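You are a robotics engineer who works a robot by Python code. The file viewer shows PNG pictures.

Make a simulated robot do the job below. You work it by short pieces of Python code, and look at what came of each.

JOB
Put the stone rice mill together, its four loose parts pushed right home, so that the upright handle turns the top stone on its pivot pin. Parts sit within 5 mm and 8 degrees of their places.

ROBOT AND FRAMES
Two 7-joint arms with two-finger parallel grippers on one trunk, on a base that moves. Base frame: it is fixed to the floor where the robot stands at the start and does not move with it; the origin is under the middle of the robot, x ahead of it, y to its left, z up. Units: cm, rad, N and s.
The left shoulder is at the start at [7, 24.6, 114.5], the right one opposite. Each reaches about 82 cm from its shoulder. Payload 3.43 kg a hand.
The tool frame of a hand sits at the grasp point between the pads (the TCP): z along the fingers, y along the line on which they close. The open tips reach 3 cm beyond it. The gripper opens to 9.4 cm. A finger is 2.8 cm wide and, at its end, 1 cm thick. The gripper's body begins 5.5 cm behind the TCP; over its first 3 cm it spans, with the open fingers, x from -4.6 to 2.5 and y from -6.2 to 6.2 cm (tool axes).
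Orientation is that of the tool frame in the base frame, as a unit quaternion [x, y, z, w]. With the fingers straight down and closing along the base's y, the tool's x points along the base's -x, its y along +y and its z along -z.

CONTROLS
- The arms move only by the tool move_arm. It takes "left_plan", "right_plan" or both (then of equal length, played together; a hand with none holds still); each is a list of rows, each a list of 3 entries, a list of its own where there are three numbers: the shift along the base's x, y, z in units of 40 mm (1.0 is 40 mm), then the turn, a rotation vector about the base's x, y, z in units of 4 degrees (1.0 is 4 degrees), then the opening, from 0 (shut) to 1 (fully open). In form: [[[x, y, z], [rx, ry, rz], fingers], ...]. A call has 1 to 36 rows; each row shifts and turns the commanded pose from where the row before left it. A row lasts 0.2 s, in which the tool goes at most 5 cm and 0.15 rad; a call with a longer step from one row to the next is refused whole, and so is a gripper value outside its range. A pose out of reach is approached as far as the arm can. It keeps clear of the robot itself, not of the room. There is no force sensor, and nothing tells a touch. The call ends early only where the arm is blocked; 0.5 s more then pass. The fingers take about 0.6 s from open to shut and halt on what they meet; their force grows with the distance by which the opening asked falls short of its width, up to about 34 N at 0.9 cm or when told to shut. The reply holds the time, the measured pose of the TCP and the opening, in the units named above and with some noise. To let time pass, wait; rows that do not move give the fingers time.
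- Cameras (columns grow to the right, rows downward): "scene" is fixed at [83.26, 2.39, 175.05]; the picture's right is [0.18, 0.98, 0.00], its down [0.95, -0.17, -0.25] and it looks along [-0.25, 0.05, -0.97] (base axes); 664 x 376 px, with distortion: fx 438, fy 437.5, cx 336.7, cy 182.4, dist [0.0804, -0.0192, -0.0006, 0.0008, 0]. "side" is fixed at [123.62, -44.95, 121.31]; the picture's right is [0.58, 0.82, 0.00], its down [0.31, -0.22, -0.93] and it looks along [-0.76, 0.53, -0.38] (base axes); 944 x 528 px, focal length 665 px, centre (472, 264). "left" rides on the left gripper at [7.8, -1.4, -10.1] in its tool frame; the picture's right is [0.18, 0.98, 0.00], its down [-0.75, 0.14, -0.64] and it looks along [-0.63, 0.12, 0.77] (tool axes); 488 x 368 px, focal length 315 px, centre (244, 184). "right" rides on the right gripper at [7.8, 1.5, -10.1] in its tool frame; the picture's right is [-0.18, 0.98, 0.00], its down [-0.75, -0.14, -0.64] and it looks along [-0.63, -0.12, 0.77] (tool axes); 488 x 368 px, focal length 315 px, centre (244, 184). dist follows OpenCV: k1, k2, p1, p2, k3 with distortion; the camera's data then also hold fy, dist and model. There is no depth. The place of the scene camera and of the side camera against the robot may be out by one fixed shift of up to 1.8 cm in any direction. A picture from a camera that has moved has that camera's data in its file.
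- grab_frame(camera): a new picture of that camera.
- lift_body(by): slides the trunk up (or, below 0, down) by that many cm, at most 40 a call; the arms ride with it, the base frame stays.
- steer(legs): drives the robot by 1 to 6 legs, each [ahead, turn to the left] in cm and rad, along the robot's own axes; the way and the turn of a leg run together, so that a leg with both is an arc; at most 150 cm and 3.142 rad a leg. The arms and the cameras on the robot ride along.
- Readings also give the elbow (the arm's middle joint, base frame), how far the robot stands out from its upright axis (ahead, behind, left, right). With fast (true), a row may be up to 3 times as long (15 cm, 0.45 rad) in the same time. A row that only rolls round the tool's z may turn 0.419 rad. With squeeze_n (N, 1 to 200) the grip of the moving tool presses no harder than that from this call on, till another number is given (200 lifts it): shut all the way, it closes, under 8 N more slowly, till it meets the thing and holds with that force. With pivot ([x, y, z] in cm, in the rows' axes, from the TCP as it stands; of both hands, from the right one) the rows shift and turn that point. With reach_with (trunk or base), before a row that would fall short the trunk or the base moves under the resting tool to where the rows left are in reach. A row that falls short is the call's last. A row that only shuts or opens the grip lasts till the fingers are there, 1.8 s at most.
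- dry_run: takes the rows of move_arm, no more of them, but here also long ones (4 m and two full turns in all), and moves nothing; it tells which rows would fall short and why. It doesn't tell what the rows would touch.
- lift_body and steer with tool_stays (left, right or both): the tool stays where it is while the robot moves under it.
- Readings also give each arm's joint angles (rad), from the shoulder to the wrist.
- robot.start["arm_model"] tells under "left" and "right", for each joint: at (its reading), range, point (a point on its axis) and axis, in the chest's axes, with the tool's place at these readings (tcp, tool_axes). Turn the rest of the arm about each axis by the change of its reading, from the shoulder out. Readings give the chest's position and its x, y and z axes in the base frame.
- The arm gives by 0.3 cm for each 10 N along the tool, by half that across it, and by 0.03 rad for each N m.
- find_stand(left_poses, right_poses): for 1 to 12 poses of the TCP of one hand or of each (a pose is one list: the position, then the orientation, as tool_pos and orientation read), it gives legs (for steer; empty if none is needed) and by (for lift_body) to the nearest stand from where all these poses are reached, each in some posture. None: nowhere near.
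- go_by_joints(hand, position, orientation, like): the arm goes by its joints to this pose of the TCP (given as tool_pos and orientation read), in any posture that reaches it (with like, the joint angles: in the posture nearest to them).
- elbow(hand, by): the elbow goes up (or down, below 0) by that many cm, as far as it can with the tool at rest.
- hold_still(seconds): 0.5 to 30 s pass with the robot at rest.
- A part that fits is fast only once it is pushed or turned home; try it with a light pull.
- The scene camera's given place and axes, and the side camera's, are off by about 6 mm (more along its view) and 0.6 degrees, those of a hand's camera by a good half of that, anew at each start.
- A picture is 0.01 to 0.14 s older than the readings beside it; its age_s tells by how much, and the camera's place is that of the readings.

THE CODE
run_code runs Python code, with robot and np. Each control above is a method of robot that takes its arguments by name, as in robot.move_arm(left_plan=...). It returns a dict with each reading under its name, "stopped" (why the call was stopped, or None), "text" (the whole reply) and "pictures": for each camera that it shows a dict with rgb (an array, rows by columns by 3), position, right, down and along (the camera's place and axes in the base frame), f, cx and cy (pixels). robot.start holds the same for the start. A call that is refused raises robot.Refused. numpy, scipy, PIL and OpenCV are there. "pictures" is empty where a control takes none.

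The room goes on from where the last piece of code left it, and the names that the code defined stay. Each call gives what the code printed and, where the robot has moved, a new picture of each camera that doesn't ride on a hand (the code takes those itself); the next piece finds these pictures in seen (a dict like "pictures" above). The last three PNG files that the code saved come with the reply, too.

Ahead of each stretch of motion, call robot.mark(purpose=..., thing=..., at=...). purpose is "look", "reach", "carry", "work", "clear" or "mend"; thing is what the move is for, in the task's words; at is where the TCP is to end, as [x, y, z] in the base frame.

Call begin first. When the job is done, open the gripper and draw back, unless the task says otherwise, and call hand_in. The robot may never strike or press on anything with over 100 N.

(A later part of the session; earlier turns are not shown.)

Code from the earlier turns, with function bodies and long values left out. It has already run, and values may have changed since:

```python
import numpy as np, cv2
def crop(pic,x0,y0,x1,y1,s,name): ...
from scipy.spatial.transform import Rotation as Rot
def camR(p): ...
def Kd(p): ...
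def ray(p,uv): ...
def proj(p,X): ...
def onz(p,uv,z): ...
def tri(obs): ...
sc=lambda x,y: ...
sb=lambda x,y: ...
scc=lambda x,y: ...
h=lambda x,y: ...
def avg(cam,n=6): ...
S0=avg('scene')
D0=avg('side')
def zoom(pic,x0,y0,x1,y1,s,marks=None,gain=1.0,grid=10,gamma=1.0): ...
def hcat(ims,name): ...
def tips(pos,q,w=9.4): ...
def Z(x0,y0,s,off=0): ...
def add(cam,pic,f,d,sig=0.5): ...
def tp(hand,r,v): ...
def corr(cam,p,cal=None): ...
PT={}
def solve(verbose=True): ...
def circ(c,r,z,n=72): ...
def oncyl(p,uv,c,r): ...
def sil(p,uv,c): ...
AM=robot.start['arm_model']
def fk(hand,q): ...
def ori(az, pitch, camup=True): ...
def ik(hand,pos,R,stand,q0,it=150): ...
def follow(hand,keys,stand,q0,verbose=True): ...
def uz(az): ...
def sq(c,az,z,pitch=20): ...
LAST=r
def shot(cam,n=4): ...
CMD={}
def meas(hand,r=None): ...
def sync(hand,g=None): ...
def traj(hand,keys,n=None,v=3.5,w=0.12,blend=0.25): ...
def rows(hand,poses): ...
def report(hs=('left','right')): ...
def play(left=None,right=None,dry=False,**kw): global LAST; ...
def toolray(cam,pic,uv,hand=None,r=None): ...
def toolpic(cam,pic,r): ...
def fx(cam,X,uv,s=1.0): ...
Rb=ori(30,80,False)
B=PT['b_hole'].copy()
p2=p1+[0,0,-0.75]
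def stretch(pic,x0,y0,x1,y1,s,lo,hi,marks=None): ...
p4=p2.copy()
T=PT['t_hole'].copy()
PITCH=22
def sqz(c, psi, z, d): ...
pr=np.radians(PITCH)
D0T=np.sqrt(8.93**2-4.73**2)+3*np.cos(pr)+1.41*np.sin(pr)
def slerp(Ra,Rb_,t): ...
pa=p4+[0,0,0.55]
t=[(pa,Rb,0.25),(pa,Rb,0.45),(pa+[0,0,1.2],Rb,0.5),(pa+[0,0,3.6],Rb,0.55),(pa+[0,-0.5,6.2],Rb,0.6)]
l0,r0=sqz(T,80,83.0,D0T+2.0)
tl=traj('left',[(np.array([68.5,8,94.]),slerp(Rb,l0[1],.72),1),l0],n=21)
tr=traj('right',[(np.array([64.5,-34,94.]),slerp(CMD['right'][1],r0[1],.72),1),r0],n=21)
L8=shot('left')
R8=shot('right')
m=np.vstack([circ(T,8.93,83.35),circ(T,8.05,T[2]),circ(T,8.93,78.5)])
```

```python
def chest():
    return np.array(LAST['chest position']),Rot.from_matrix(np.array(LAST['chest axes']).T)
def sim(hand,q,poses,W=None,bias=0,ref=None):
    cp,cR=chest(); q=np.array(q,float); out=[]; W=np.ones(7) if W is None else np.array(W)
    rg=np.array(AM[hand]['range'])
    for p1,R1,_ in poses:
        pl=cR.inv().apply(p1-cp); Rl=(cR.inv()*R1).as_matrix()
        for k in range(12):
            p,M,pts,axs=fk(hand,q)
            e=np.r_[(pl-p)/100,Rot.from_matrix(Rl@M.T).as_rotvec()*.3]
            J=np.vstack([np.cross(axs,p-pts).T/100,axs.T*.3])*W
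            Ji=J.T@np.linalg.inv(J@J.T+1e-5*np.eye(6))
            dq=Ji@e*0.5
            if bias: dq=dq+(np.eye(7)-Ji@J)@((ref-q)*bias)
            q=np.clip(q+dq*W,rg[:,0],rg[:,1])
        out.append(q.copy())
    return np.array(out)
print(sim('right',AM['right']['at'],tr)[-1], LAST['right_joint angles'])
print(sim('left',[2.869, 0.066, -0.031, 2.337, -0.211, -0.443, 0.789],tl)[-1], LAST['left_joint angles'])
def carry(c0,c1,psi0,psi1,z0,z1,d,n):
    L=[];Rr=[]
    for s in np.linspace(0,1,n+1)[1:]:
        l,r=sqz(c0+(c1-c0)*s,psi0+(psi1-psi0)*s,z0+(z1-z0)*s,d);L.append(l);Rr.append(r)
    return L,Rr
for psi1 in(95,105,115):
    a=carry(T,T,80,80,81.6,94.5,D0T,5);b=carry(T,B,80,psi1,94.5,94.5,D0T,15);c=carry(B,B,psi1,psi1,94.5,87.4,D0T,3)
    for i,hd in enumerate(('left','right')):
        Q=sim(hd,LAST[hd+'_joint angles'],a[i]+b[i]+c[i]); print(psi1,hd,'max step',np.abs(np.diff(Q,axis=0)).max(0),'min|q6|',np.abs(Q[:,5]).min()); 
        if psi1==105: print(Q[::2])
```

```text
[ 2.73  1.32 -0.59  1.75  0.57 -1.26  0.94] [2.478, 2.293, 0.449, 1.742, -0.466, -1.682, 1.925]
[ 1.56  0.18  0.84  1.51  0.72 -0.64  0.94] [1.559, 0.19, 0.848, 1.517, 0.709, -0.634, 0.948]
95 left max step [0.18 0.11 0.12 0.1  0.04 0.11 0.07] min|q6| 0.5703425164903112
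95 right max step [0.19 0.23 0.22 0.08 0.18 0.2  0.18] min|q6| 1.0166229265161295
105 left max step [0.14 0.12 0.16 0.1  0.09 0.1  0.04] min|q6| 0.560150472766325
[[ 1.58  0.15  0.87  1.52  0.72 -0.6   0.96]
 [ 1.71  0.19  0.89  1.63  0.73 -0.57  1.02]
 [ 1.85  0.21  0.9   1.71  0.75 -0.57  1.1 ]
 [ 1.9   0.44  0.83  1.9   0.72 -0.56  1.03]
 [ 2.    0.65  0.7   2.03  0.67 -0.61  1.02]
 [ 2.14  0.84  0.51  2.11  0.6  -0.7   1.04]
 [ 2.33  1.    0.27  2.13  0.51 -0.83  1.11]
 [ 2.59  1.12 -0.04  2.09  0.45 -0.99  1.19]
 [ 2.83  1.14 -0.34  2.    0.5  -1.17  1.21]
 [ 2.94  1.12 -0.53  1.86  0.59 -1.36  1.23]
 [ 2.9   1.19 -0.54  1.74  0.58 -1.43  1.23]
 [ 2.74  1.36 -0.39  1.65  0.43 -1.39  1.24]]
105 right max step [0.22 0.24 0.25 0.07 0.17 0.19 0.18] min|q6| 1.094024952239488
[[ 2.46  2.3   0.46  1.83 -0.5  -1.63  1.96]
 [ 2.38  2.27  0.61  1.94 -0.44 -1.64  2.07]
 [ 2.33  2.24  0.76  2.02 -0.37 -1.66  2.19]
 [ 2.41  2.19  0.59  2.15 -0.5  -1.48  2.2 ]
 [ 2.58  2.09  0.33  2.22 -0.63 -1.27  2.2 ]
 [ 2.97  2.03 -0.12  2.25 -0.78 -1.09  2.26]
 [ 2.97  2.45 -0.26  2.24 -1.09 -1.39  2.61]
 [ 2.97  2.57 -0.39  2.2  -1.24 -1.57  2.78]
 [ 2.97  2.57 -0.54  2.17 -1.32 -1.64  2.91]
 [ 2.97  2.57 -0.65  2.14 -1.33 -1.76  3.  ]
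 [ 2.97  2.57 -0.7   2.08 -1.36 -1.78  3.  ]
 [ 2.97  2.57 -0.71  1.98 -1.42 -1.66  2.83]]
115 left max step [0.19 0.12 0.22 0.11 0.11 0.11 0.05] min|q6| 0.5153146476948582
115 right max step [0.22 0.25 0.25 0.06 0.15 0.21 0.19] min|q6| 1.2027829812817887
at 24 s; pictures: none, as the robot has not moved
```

```python
def swivel(hand,q,sgn,steps=60):
    q=np.array(q,float); p0,M0,_,_=fk(hand,q); out=[q.copy()]; prev=None; rg=np.array(AM[hand]['range'])
    for k in range(steps):
        p,M,pts,axs=fk(hand,q); J=np.vstack([np.cross(axs,p-pts).T/100,axs.T*.3])
        n=np.linalg.svd(J)[2][-1]
        if prev is None: n=n*np.sign((fk(hand,q+1e-3*n)[2][3]-pts[3])[2])*sgn
        else: n=n*np.sign(n@prev)
        prev=n; q=q+0.06*n
        for _ in range(3):
            p,M,pts,axs=fk(hand,q); J=np.vstack([np.cross(axs,p-pts).T/100,axs.T*.3])
            q=q+np.linalg.pinv(J)@np.r_[(p0-p)/100,Rot.from_matrix(M0@M.T).as_rotvec()*.3]
        if (q<rg[:,0]).any() or (q>rg[:,1]).any(): break
        out.append(q.copy())
    return out
cp,cR=chest()
for psi1 in (95,105):
  a=carry(T,T,80,80,81.6,94.5,D0T,5);b=carry(T,B,80,psi1,94.5,94.5,D0T,15);c=carry(B,B,psi1,psi1,94.5,87.4,D0T,3)
  for q in swivel('right',LAST['right_joint angles'],1,70)[::7]:
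    Q=sim('right',q,a[1]+b[1]+c[1]); rg=np.array(AM['right']['range'])
    print(psi1,'elbow',cR.apply(fk('right',q)[2][3])+cp,q,'| step %.2f'%np.abs(np.diff(Q,axis=0)).max(),'minq6 %.2f'%np.abs(Q[:,5]).min(),'margin %.2f'%np.minimum(Q-rg[:,0],rg[:,1]-Q).min(),Q[-1],cR.apply(fk('right',Q[-1])[2][3])+cp)
print(sim('right',AM['right']['at'],tr)[::2])
```

```text
95 elbow [ 29.48 -45.99  98.5 ] [ 2.48  2.29  0.45  1.74 -0.47 -1.68  1.93] | step 0.23 minq6 1.02 margin 0.00 [ 2.97  2.57 -0.76  2.05 -1.69 -1.4   2.83] [ 35.52 -36.92  89.08]
95 elbow [ 30.92 -49.07 103.5 ] [ 2.31  2.09  0.42  1.74 -0.32 -1.49  1.71] | step 0.35 minq6 0.07 margin 0.20 [ 1.41  0.3   1.17  1.7   0.21 -0.1   1.15] [ 64.93 -26.17 108.78]
95 elbow [ 33.3  -50.91 108.04] [ 2.1   1.9   0.47  1.74 -0.13 -1.35  1.51] | step 0.17 minq6 0.07 margin 0.20 [ 1.39  0.31  1.19  1.7  -0.05 -0.1   1.39] [ 64.79 -26.41 108.22]
95 elbow [ 35.51 -51.61 111.09] [ 1.82  1.78  0.64  1.74  0.02 -1.29  1.36] | step 0.14 minq6 0.07 margin 0.20 [ 1.37  0.31  1.21  1.7  -0.27 -0.1   1.6 ] [ 64.64 -26.62 107.72]
95 elbow [ 36.9  -51.77 112.7 ] [ 1.51  1.72  0.88  1.74  0.12 -1.27  1.28] | step 0.14 minq6 0.07 margin 0.20 [ 1.34  0.32  1.24  1.7  -0.55 -0.12  1.85] [ 64.42 -26.89 107.  ]
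95 elbow [ 37.82 -51.79 113.66] [ 1.2   1.69  1.15  1.74  0.18 -1.25  1.22] | step 0.14 minq6 0.10 margin 0.20 [ 1.28  0.34  1.31  1.7  -0.9  -0.16  2.17] [ 63.94 -27.36 105.62]
95 elbow [ 38.55 -51.76 114.37] [ 0.9   1.68  1.43  1.74  0.23 -1.25  1.18] | step 0.18 minq6 0.26 margin 0.20 [ 1.13  0.37  1.47  1.7  -1.27 -0.29  2.48] [ 62.39 -28.16 102.13]
95 elbow [ 39.23 -51.7  115.  ] [ 0.59  1.68  1.71  1.74  0.28 -1.25  1.15] | step 0.23 minq6 0.50 margin 0.14 [ 0.9   0.36  1.71  1.7  -1.46 -0.5   2.6 ] [ 59.48 -28.32  97.37]
95 elbow [ 39.99 -51.6  115.66] [ 0.28  1.69  1.99  1.74  0.33 -1.24  1.11] | step 0.32 minq6 0.67 margin 0.05 [ 0.68  0.31  1.94  1.7  -1.56 -0.72  2.62] [ 55.86 -27.27  93.12]
95 elbow [ 41.01 -51.42 116.49] [-0.03  1.72  2.26  1.74  0.39 -1.24  1.06] | step 0.42 minq6 0.68 margin 0.00 [ 0.66  0.3   1.96  1.7  -1.57 -0.74  2.62] [ 55.46 -27.09  92.74]
95 elbow [ 42.7  -50.99 117.72] [-0.33  1.78  2.5   1.74  0.5  -1.25  0.98] | step 0.55 minq6 0.68 margin 0.00 [ 0.66  0.3   1.97  1.7  -1.57 -0.75  2.62] [ 55.42 -27.07  92.69]
105 elbow [ 29.48 -45.99  98.5 ] [ 2.48  2.29  0.45  1.74 -0.47 -1.68  1.93] | step 0.25 minq6 1.09 margin 0.00 [ 2.97  2.57 -0.71  1.98 -1.42 -1.66  2.83] [ 35.63 -37.    89.12]
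105 elbow [ 30.92 -49.07 103.5 ] [ 2.31  2.09  0.42  1.74 -0.32 -1.49  1.71] | step 0.32 minq6 0.37 margin 0.27 [ 1.51  0.19  1.07  1.51  0.34 -0.45  1.25] [ 65.52 -23.28 111.22]
105 elbow [ 33.3  -50.91 108.04] [ 2.1   1.9   0.47  1.74 -0.13 -1.35  1.51] | step 0.17 minq6 0.36 margin 0.27 [ 1.44  0.23  1.15  1.51  0.1  -0.44  1.41] [ 65.25 -24.15 109.52]
105 elbow [ 35.51 -51.61 111.09] [ 1.82  1.78  0.64  1.74  0.02 -1.29  1.36] | step 0.14 minq6 0.37 margin 0.27 [ 1.38  0.25  1.22  1.51 -0.1  -0.45  1.56] [ 64.91 -24.78 108.04]
105 elbow [ 36.9  -51.77 112.7 ] [ 1.51  1.72  0.88  1.74  0.12 -1.27  1.28] | step 0.13 minq6 0.39 margin 0.27 [ 1.3   0.27  1.32  1.51 -0.33 -0.48  1.73] [ 64.36 -25.42 106.16]
105 elbow [ 37.82 -51.79 113.66] [ 1.2   1.69  1.15  1.74  0.18 -1.25  1.22] | step 0.13 minq6 0.45 margin 0.27 [ 1.2   0.29  1.44  1.51 -0.59 -0.54  1.93] [ 63.43 -26.   103.67]
105 elbow [ 38.55 -51.76 114.37] [ 0.9   1.68  1.43  1.74  0.23 -1.25  1.18] | step 0.13 minq6 0.57 margin 0.27 [ 1.06  0.3   1.61  1.51 -0.83 -0.64  2.11] [ 61.95 -26.27 100.61]
105 elbow [ 39.23 -51.7  115.  ] [ 0.59  1.68  1.71  1.74  0.28 -1.25  1.15] | step 0.18 minq6 0.72 margin 0.27 [ 0.9   0.28  1.79  1.51 -1.04 -0.78  2.25] [ 59.87 -25.96  97.29]
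105 elbow [ 39.99 -51.6  115.66] [ 0.28  1.69  1.99  1.74  0.33 -1.24  1.11] | step 0.27 minq6 0.81 margin 0.08 [ 0.75  0.23  1.99  1.51 -1.2  -0.94  2.34] [ 57.31 -24.9   94.13]
105 elbow [ 41.01 -51.42 116.49] [-0.03  1.72  2.26  1.74  0.39 -1.24  1.06] | step 0.37 minq6 0.81 margin 0.00 [ 0.72  0.22  2.02  1.51 -1.22 -0.97  2.36] [ 56.87 -24.66  93.67]
105 elbow [ 42.7  -50.99 117.72] [-0.33  1.78  2.5   1.74  0.5  -1.25  0.98] | step 0.50 minq6 0.80 margin 0.00 [ 0.72  0.22  2.02  1.51 -1.22 -0.97  2.36] [ 56.86 -24.65  93.66]
[[ 2.93  0.67  0.51  2.21 -0.33 -1.41  1.23]
 [ 2.95  0.76  0.41  2.22 -0.32 -1.4   1.25]
 [ 2.97  0.9   0.25  2.22 -0.32 -1.41  1.3 ]
 [ 2.97  1.09  0.04  2.21 -0.33 -1.47  1.39]
 [ 2.97  0.86 -0.27  2.17 -0.05 -1.28  1.06]
 [ 2.97  0.75 -0.43  2.09  0.25 -1.25  0.82]
 [ 2.97  0.81 -0.55  2.    0.39 -1.31  0.8 ]
 [ 2.91  0.94 -0.62  1.92  0.47 -1.33  0.83]
 [ 2.84  1.09 -0.63  1.85  0.54 -1.31  0.87]
 [ 2.75  1.25 -0.61  1.78  0.57 -1.27  0.92]
 [ 2.73  1.32 -0.59  1.75  0.57 -1.26  0.94]]
at 24 s; pictures: none, as the robot has not moved
```

```python
robot.mark(purpose='reach',thing='top stone',at=sqz(T,80,81.6,D0T)[1][0].tolist())
LAST=robot.elbow(hand='right',by=12); print(LAST['text'][:300]); report()
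```

```text
time: 25.3
left_tool_pos: [68.96, -8.15, 82.89]
left_orientation: [-0.535, 0.634, -0.358, -0.429]
left_gripper_width: 9.14
left_joint angles: [1.559, 0.188, 0.848, 1.515, 0.709, -0.635, 0.948]
left_elbow: [60.83, 31.94, 112.33]
right_tool_pos: [64.71, -33.48, 82.86]
right_orientation: [0.635, 0.533,
left at [68.96 -8.15 82.89] err [ 0.02 -0.13 -0.11] rot err deg [0.13 0.27 0.12] w 9.14 q [1.559, 0.188, 0.848, 1.515, 0.709, -0.635, 0.948] elbow [60.83, 31.94, 112.33]
right at [ 64.71 -33.48  82.86] err [ 0.25 -0.08 -0.14] rot err deg [ 0.08 -0.02  0.01] w 9.39 q [1.885, 1.799, 0.592, 1.742, -0.003, -1.299, 1.386] elbow [34.92, -51.74, 110.52]
t 25.3 stopped None chest [27.53, 1.22, 114.46]
at 25 s; pictures: scene, side
```

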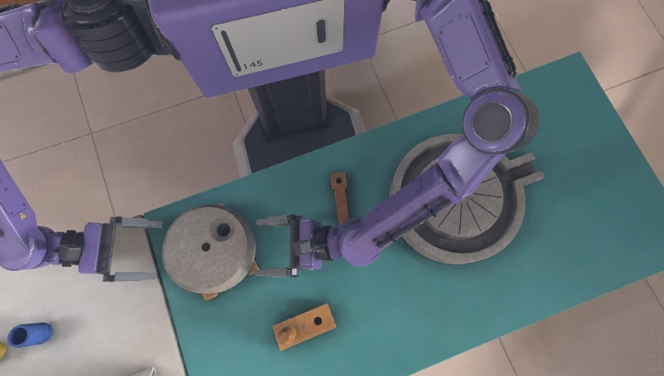

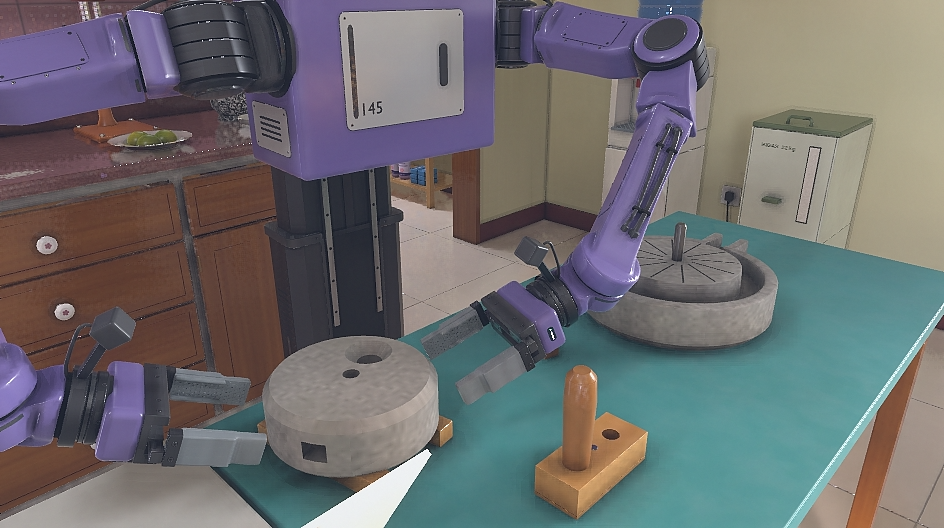

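```python
CMD['left'][0]=CMD['left'][0]+[0.0,-0.11,-0.1]; CMD['right'][0]=CMD['right'][0]+[0.24,-0.07,-0.16]
la,ra=sqz(T,80,81.6,D0T+0.3); lb,rb=sqz(T,80,81.42,D0T-1.15)
robot.mark(purpose='reach',thing='top stone',at=lb[0].tolist())
tl=traj('left',[la],n=4); tr=traj('right',[ra],n=4)
for s in np.linspace(0,1,7)[1:]:
    l,r=sqz(T,80,81.6-0.18*s,D0T+0.3-1.45*s); tl.append(l);tr.append(r)
play(left=tl,right=tr)
def gap():
    (pl,Rl),(pr_,Rr)=meas('left'),meas('right'); u=CMD['left'][0]-CMD['right'][0]; dc=np.linalg.norm(u)
    cl=pl+Rl.apply([1.41,0,3]);cr=pr_+Rr.apply([1.41,0,3])
    print('half gap %.2f cmd %.2f'%(np.linalg.norm(pl-pr_)/2,dc/2),'contact mid',(cl+cr)/2,'contact half gap %.2f'%(np.linalg.norm(cl-cr)/2),'z',cl[2].round(2),cr[2].round(2))
gap()
L9=shot('left');R9=shot('right');D9=shot('side');S9=shot('scene')
hcat([zoom(L9,60,0,420,200,2,grid=50),zoom(R9,60,0,420,200,2,grid=50)],'a.png'); zoom(D9,200,300,520,500,4).save('b.png')
```

```text
left at [ 68.72 -10.05  81.59] err [0.33 1.08 0.17] rot err deg [-0.1   0.29  0.12] w 9.23 q [1.506, 0.127, 0.859, 1.445, 0.712, -0.627, 0.941] elbow [60.95, 30.23, 110.63]
right at [ 64.57 -31.45  81.53] err [-0.44 -1.15  0.11] rot err deg [ 0.16 -0.16 -0.67] w 9.39 q [1.906, 1.742, 0.499, 1.765, 0.035, -1.194, 1.283] elbow [36.58, -51.72, 110.96]
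t 27.7 stopped None chest [27.42, 1.15, 114.53]
half gap 10.90 cmd 9.73 contact mid [ 66.67 -20.75  81.75] contact half gap 7.59 z 81.78 81.72
at 28 s; pictures: scene, side, a.png, b.png
```

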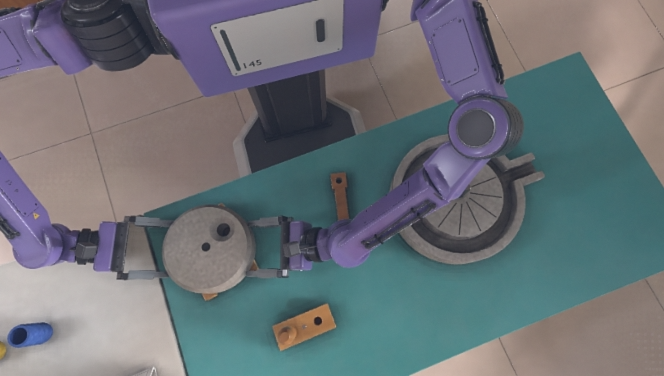

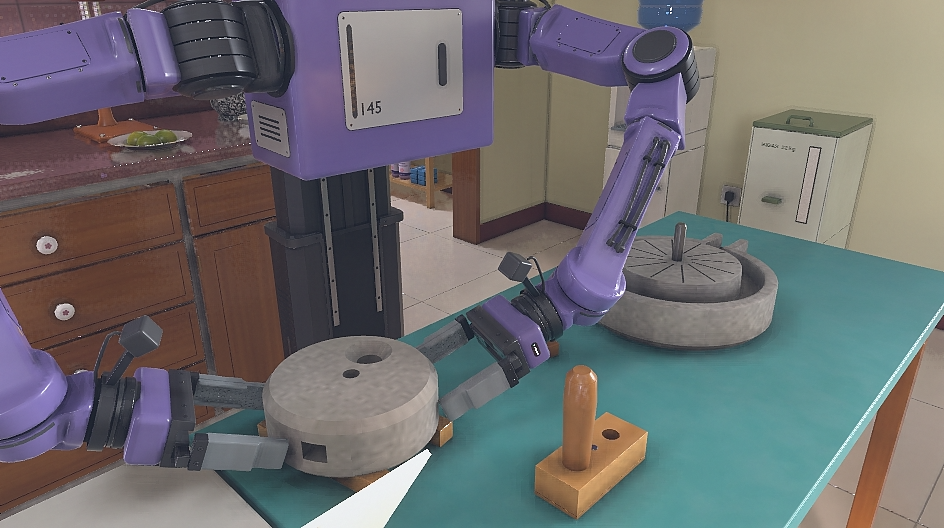

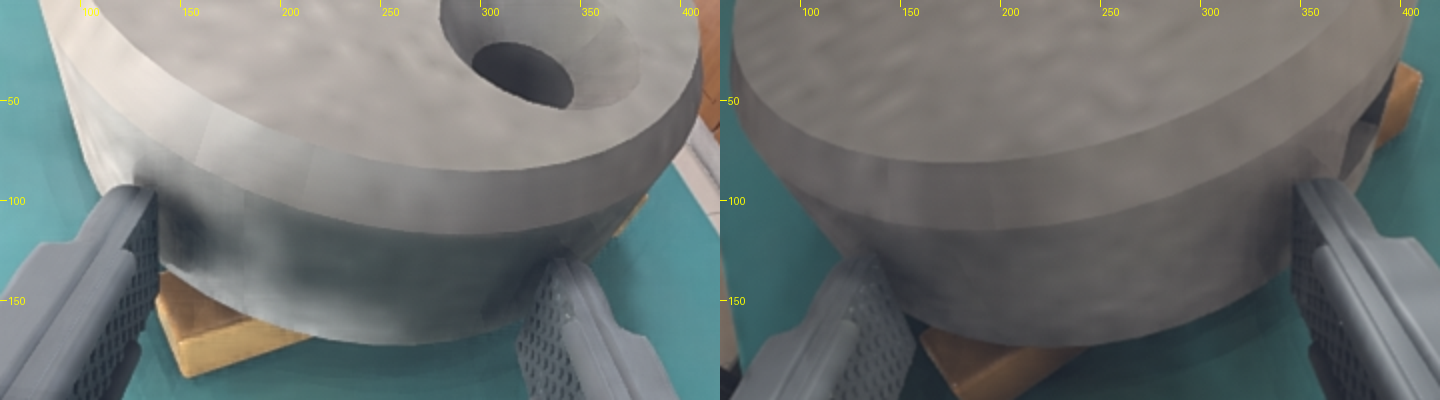

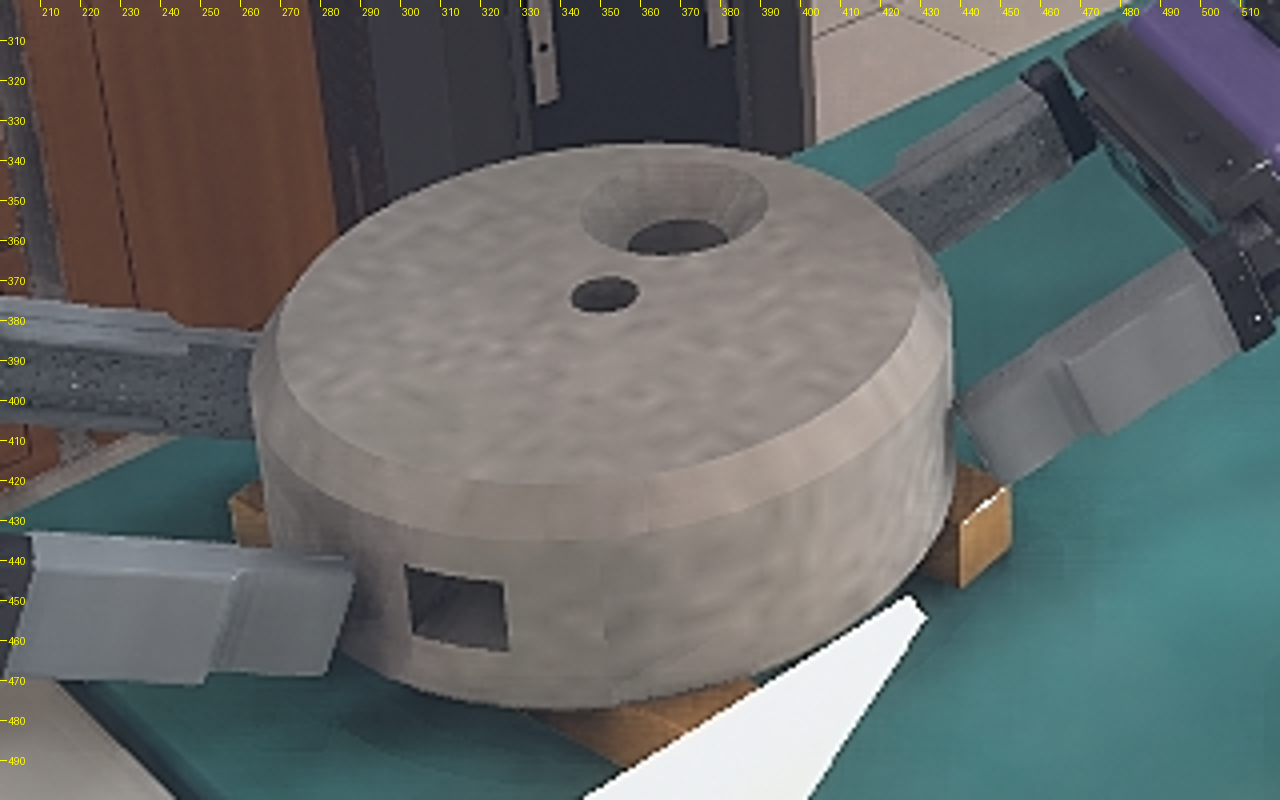

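```python
DSQ=D0T-1.15
robot.mark(purpose='carry',thing='top stone',at=sqz(B,105,87.4,D0T)[0][0].tolist())
tl=[];tr=[]
for z in 81.42+1.6*np.array([.08,.25,.5,.75,.92,1]):
    l,r=sqz(T,80,z,DSQ); tl.append(l);tr.append(r)
play(left=tl,right=tr); gap()
L10=shot('left');R10=shot('right');D10=shot('side')
hcat([zoom(L10,60,0,420,200,2,grid=50),zoom(R10,60,0,420,200,2,grid=50)],'a.png'); zoom(D10,200,300,520,500,4).save('b.png')
```

```text
left at [ 68.84 -10.09  82.45] err [ 0.45  1.04 -0.57] rot err deg [ 1.16 -0.06  0.19] w 9.29 q [1.55, 0.133, 0.855, 1.485, 0.709, -0.595, 0.951] elbow [60.91, 30.47, 111.93]
right at [ 64.91 -31.14  82.58] err [-0.1  -0.84 -0.44] rot err deg [-0.77  0.6  -0.51] w 9.4 q [1.876, 1.791, 0.586, 1.813, -0.056, -1.187, 1.379] elbow [35.45, -51.65, 110.66]
t 29.2 stopped None chest [27.78, 1.03, 114.49]
half gap 10.71 cmd 9.73 contact mid [ 66.9  -20.62  82.64] contact half gap 7.39 z 82.57 82.71
at 29 s; pictures: scene, side, a.png, b.png
```

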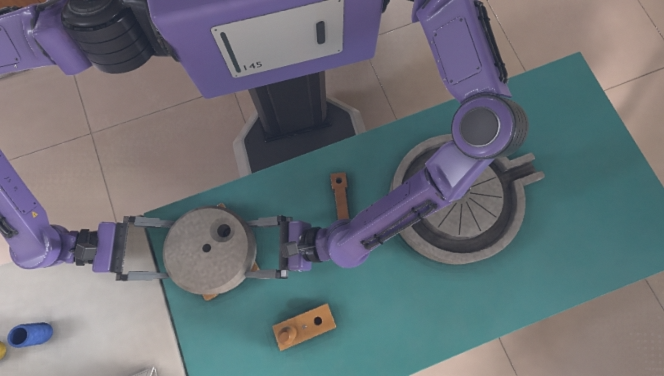

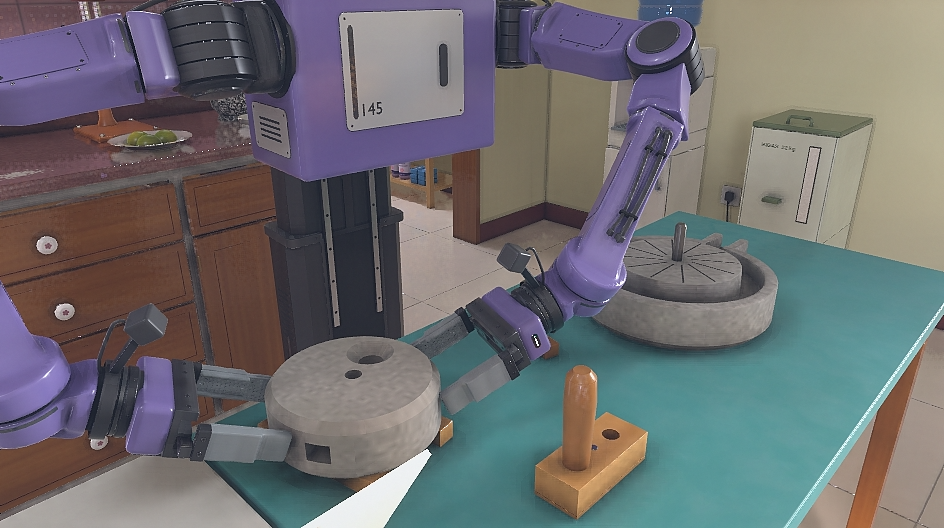

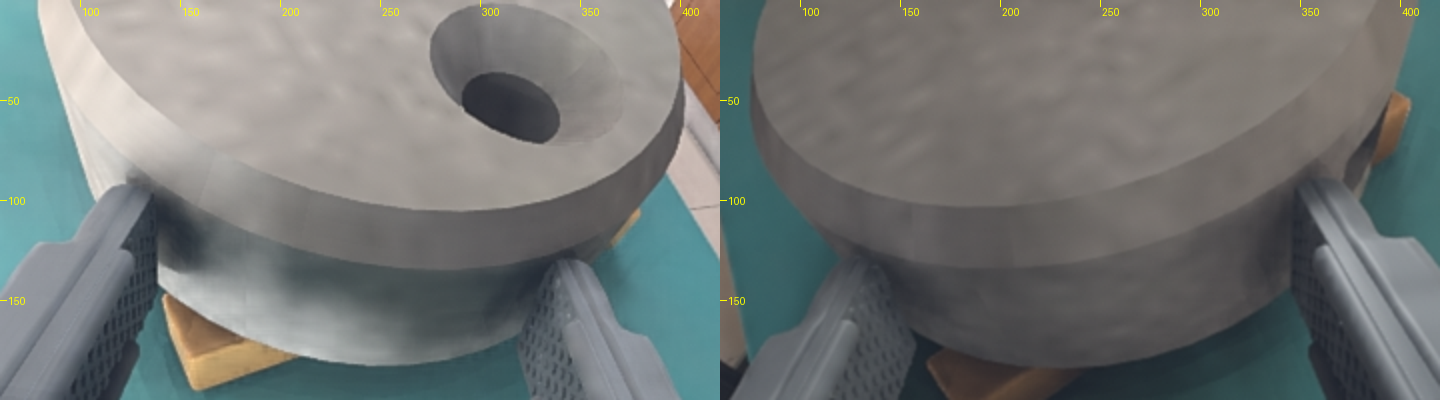

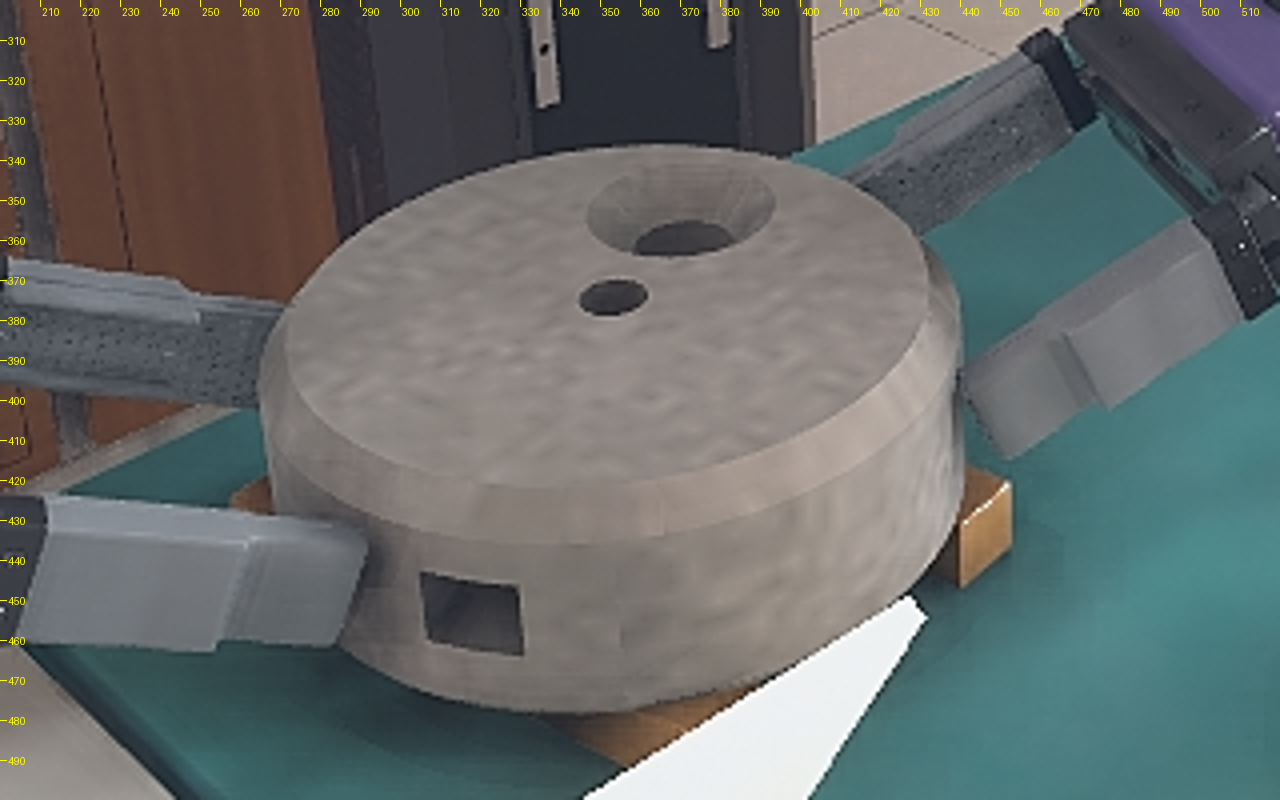

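```python
T2=np.array([66.9,-20.62,T[2]])
robot.mark(purpose='mend',thing='top stone',at=sqz(T2,80,81.2,D0T)[0][0].tolist())
tl=[];tr=[]
for z,d in [(82.7,D0T-0.8),(82.45,D0T-0.1),(82.1,D0T+0.25),(81.5,D0T+0.25),(81.25,D0T+0.05),(81.2,D0T-0.4),(81.12,D0T-0.9),(81.04,D0T-1.4),(80.97,D0T-1.8),(80.95,D0T-2.0)]:
    l,r=sqz(T2,80,z,d); tl.append(l);tr.append(r)
play(left=tl,right=tr); gap()
L11=shot('left');R11=shot('right');D11=shot('side')
hcat([zoom(L11,60,0,420,200,2,grid=50),zoom(R11,60,0,420,200,2,grid=50)],'a.png'); zoom(D11,200,300,520,500,4).save('b.png')
```

```text
left at [69.06 -9.95 81.13] err [0.62 1.92 0.18] rot err deg [0.   0.17 0.1 ] w 9.39 q [1.496, 0.122, 0.857, 1.424, 0.71, -0.641, 0.946] elbow [61.06, 30.0, 110.48]
right at [ 64.87 -31.25  81.1 ] err [-0.49 -1.88  0.15] rot err deg [ 0.59 -0.58 -0.83] w 9.39 q [1.915, 1.714, 0.466, 1.751, 0.082, -1.183, 1.237] elbow [37.54, -51.55, 111.05]
t 31.7 stopped stopped in row 10 (right hand): the arm was blocked; the commanded pose is now the measured one chest [27.56, 0.96, 114.45]
time: 31.7
left_tool_pos: [69.06, -9.95, 81.13]
left_orientation: [-0.534, 0.634, -0.359, -0.429]
left_gripper_width: 9.39
left_joint angles: [1.496, 0.122, 0.857, 1.424, 0.71, -0.641, 0.946]
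left_elbow: [61.06, 30.0, 110.48]
right_tool_pos: [64.87, -31.25, 81.1]
right_orientation: [0.635, 0.528, 0.437, -0.357]
right_gripper_width: 9.39
right_joint angles: [1.915, 1.714, 0.466, 1.751, 0.082, -1.183, 1.237]
right_elbow: [37.54, -51.55, 111.05]
left joints allow a turn about the tool's z of: [5.061, -2.269]
right joints allow a turn about the tool's z of: [1.745, -5.061]
trunk travel left (down, up): [-72.5, 11.5]
robot x, y, heading: [27.71, 0.9, 0.09]
stands out: [50.3, 27.2, 33.3, 60.2]
chest position: [27.56, 0.96, 114.45]
chest axes: [[0.9963, 0.0857, 0.0013], [-0.0857, 0.9963, 0.0005], [-0.0013, -0.0006, 1.0]]
stopped in row 10 (right hand): the arm was blocked; the commanded pose is now the measured one
half gap 10.85 cmd 8.88 contact mid [ 66.99 -20.61  81.32] contact half gap 7.55 z 81.32 81.32
at 32 s; pictures: scene, side, a.png, b.png
```

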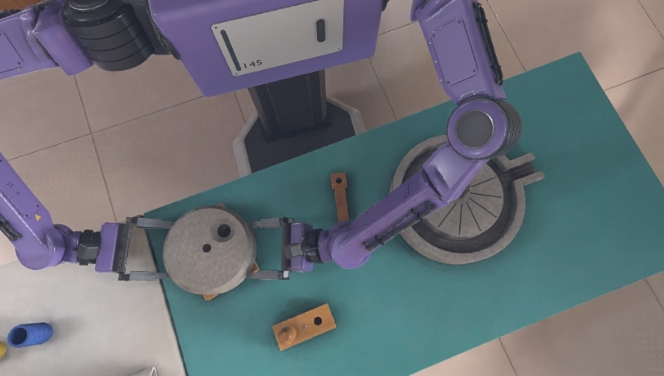

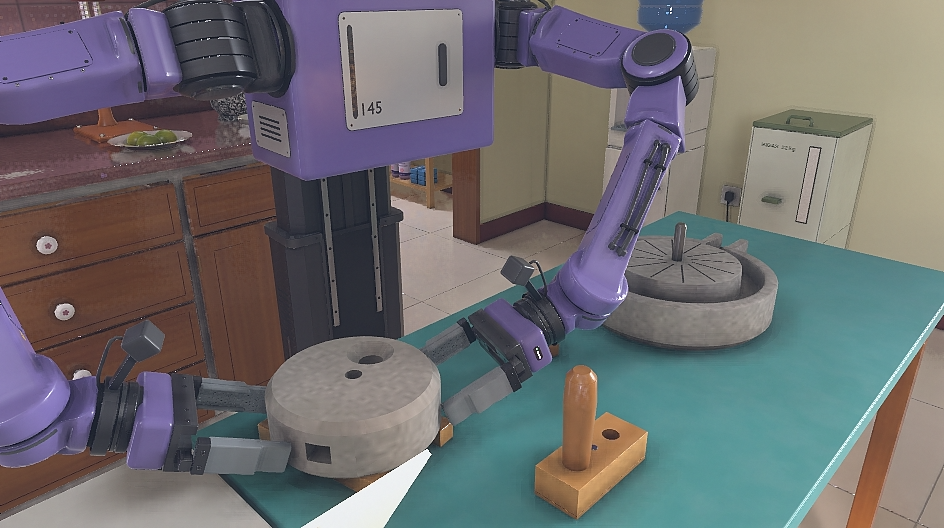

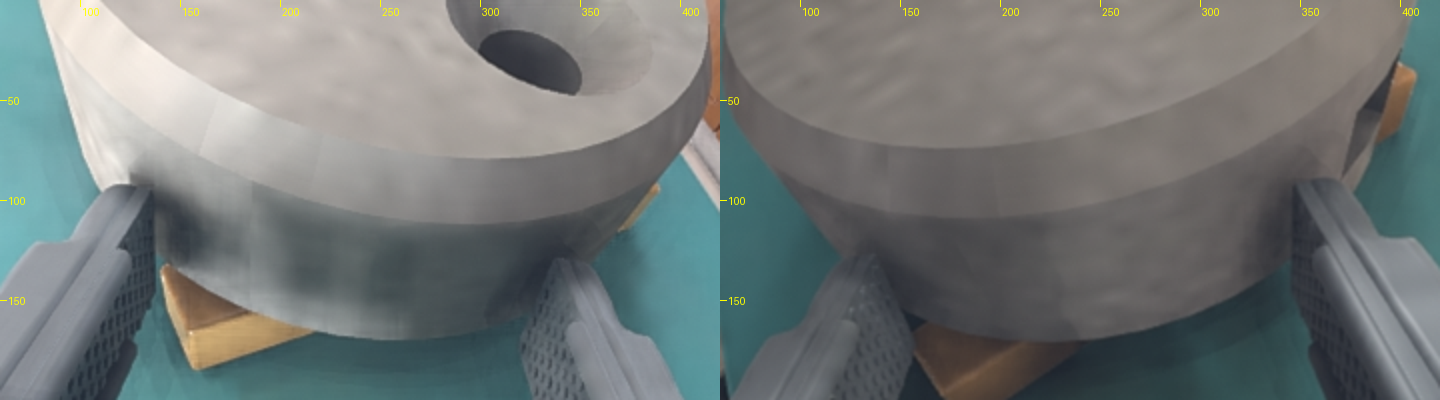

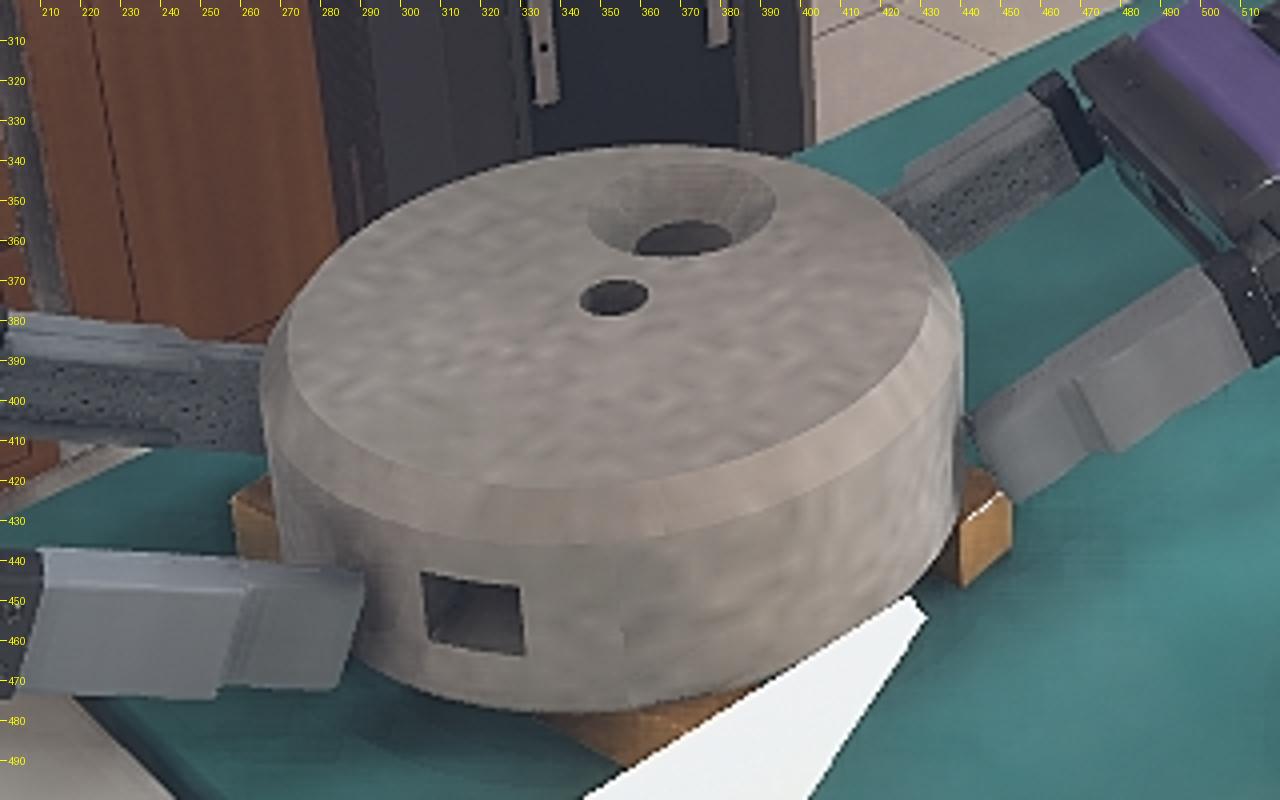

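```python
sync('left');sync('right')
S11=shot('scene')
def darkc(pic,uv,rad,frac=0.5):
    g=pic['rgb'].astype(float).mean(2); u,v=uv
    x0,x1,y0,y1=int(u-rad),int(u+rad)+2,int(v-rad),int(v+rad)+2
    w=g[y0:y1,x0:x1]; yy,xx=np.mgrid[y0:y1,x0:x1]+.5; d=np.hypot(xx-u,yy-v)
    bg=np.median(w[(d>rad-1.5)&(d<rad+.5)]); lo=np.percentile(w[d<rad],8)
    a=np.clip((bg-w)/(bg-lo),0,1); a=np.clip((a-.25)/.5,0,1)*(d<rad)
    return np.array([(a*xx).sum(),(a*yy).sum()])/a.sum()
Sc=corr('scene',S0);Dc=corr('side',D0)
c0=[darkc(S0,(205.8,246.9),7),darkc(D0,(351.2,373.5),12)]; c1=[darkc(S11,(207,248),7),darkc(D11,(353.5,374.3),12)]
X0=tri([(Sc,c0[0]),(Dc,c0[1])])[0];X1=tri([(Sc,c1[0]),(Dc,c1[1])])[0];print(X0,X1,T)
T3=T+(X1-X0); T3[2]=T[2]; print('T3',T3)
# battens
add_=[]
u=PT['bt1']-PT['bt2']; print(PT['bt1'],PT['bt2'],PT['bt3'],PT['tc1'],PT['a_mmb'])
for pic,cam,uvs in[(L8,'left',[(291,251),(314,300),(737,184)]),(R8,'right',[(332,305),(366,350),(789,75),(768,59)])]:
    for uv in uvs:
        X=onz(corr(cam,pic),h(*uv),78.2); print(cam,X,np.degrees(np.arctan2(*(X-T3)[1::-1])).round(1))
PITCH=66; pr=np.radians(PITCH)
ZC=79.67; DC=7.575-(78.55-(ZC-3*np.sin(pr)+1.41*np.cos(pr)))/np.tan(pr)+3*np.cos(pr)+1.41*np.sin(pr); print('DC',DC,'lowest',ZC-3*np.sin(pr)-1.41*np.cos(pr))
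for psi0 in(104,110):
  for psi1 in(90,104,118):
    l0,r0=sqz(T3,psi0,82,DC+3)
    pre=[traj('left',[l0],n=10),traj('right',[r0],n=10)]
    z=carry(T3,T3,psi0,psi0,82,ZC,DC,2);a=carry(T3,T3,psi0,psi0,ZC,92.5,DC,5);b=carry(T3,B,psi0,psi1,92.5,92.5,DC,20);c=carry(B,B,psi1,psi1,92.5,85.5,DC,3)
    for i,hd in enumerate(('left','right')):
        Q=sim(hd,LAST[hd+'_joint angles'],pre[i]+z[i]+a[i]+b[i]+c[i]); rg=np.array(AM[hd]['range']); Qc=Q[12:]
        print(psi0,psi1,hd,'step pre %.2f carry %.2f'%(np.abs(np.diff(Q[:12],axis=0)).max(),np.abs(np.diff(Qc,axis=0)).max()),'minq6 %.2f %.2f'%(np.abs(Q[:12,5]).min(),np.abs(Qc[:,5]).min()),'margin %.2f'%np.minimum(Q-rg[:,0],rg[:,1]-Q).min(),Q[11],Q[-1])
```

```text
[ 66.7  -20.72  84.22] [ 66.95 -20.56  84.21] [ 66.7  -20.71  84.24]
T3 [ 66.95 -20.55  84.24]
[ 72.47 -11.98  78.15] [ 73.33 -14.09  78.15] [ 61.08 -29.4   78.16] [ 55.63 -35.64  75.95] [54.43  7.09 75.98]
left [ 73.16 -14.07  78.2 ] 46.2
left [ 72.44 -12.31  78.2 ] 56.3
left [ 56.98 -17.81  78.2 ] 164.6
right [ 60.19 -27.57  78.2 ] -134.0
right [ 61.03 -29.57  78.2 ] -123.3
right [ 76.69 -23.84  78.2 ] -18.7
right [ 76.44 -22.82  78.2 ] -13.5
DC 9.617093280239093 lowest 76.35586496033532
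104 90 left step pre 0.15 carry 0.12 minq6 0.01 0.15 margin 0.00 [ 2.2  -0.4   0.59  1.71  0.91 -0.1   1.63] [ 2.51  0.74 -0.22  1.86  0.07 -0.82  1.22]
104 90 right step pre 0.15 carry 0.14 minq6 1.13 0.42 margin 0.00 [ 1.85  1.43  0.75  1.9  -0.93 -1.13  1.95] [ 2.07 -0.35  0.79  1.54 -0.55 -0.42  2.97]
104 104 left step pre 0.15 carry 0.12 minq6 0.01 0.15 margin 0.00 [ 2.2  -0.4   0.59  1.71  0.91 -0.1   1.63] [ 2.64  0.75 -0.35  2.01  0.08 -0.64  1.29]
104 104 right step pre 0.15 carry 0.10 minq6 1.13 0.87 margin 0.01 [ 1.85  1.43  0.75  1.9  -0.93 -1.13  1.95] [ 1.68 -0.11  1.12  1.38 -0.94 -0.87  2.94]
104 118 left step pre 0.15 carry 0.12 minq6 0.01 0.15 margin 0.00 [ 2.2  -0.4   0.59  1.71  0.91 -0.1   1.63] [ 2.75  0.75 -0.47  2.16  0.09 -0.45  1.35]
104 118 right step pre 0.15 carry 0.13 minq6 1.13 1.03 margin 0.23 [ 1.85  1.43  0.75  1.9  -0.93 -1.13  1.95] [ 1.59 -0.17  1.17  1.15 -0.75 -1.07  2.56]
110 90 left step pre 0.31 carry 0.17 minq6 0.01 0.26 margin 0.00 [ 2.07 -0.4   0.71  1.73  1.5   0.2   0.83] [ 2.57  1.36  0.12  1.86  1.77  1.2  -1.88]
110 90 right step pre 0.14 carry 0.13 minq6 1.14 0.42 margin 0.00 [ 1.9   1.34  0.69  1.85 -0.85 -1.14  1.83] [ 2.07 -0.35  0.79  1.54 -0.55 -0.42  2.97]
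110 104 left step pre 0.31 carry 0.19 minq6 0.01 0.26 margin 0.00 [ 2.07 -0.4   0.71  1.73  1.5   0.2   0.83] [ 2.78  1.01 -0.32  2.01  2.34  0.74 -1.81]
110 104 right step pre 0.14 carry 0.10 minq6 1.14 0.80 margin 0.07 [ 1.9   1.34  0.69  1.85 -0.85 -1.14  1.83] [ 1.74 -0.15  1.04  1.38 -0.84 -0.8   2.88]
110 118 left step pre 0.31 carry 0.23 minq6 0.01 0.26 margin 0.00 [ 2.07 -0.4   0.71  1.73  1.5   0.2   0.83] [ 2.82  0.85 -0.48  2.16  2.71  0.47 -1.77]
110 118 right step pre 0.14 carry 0.12 minq6 1.14 0.99 margin 0.21 [ 1.9   1.34  0.69  1.85 -0.85 -1.14  1.83] [ 1.64 -0.19  1.1   1.15 -0.66 -1.02  2.52]
at 32 s; pictures: none, as the robot has not moved
```

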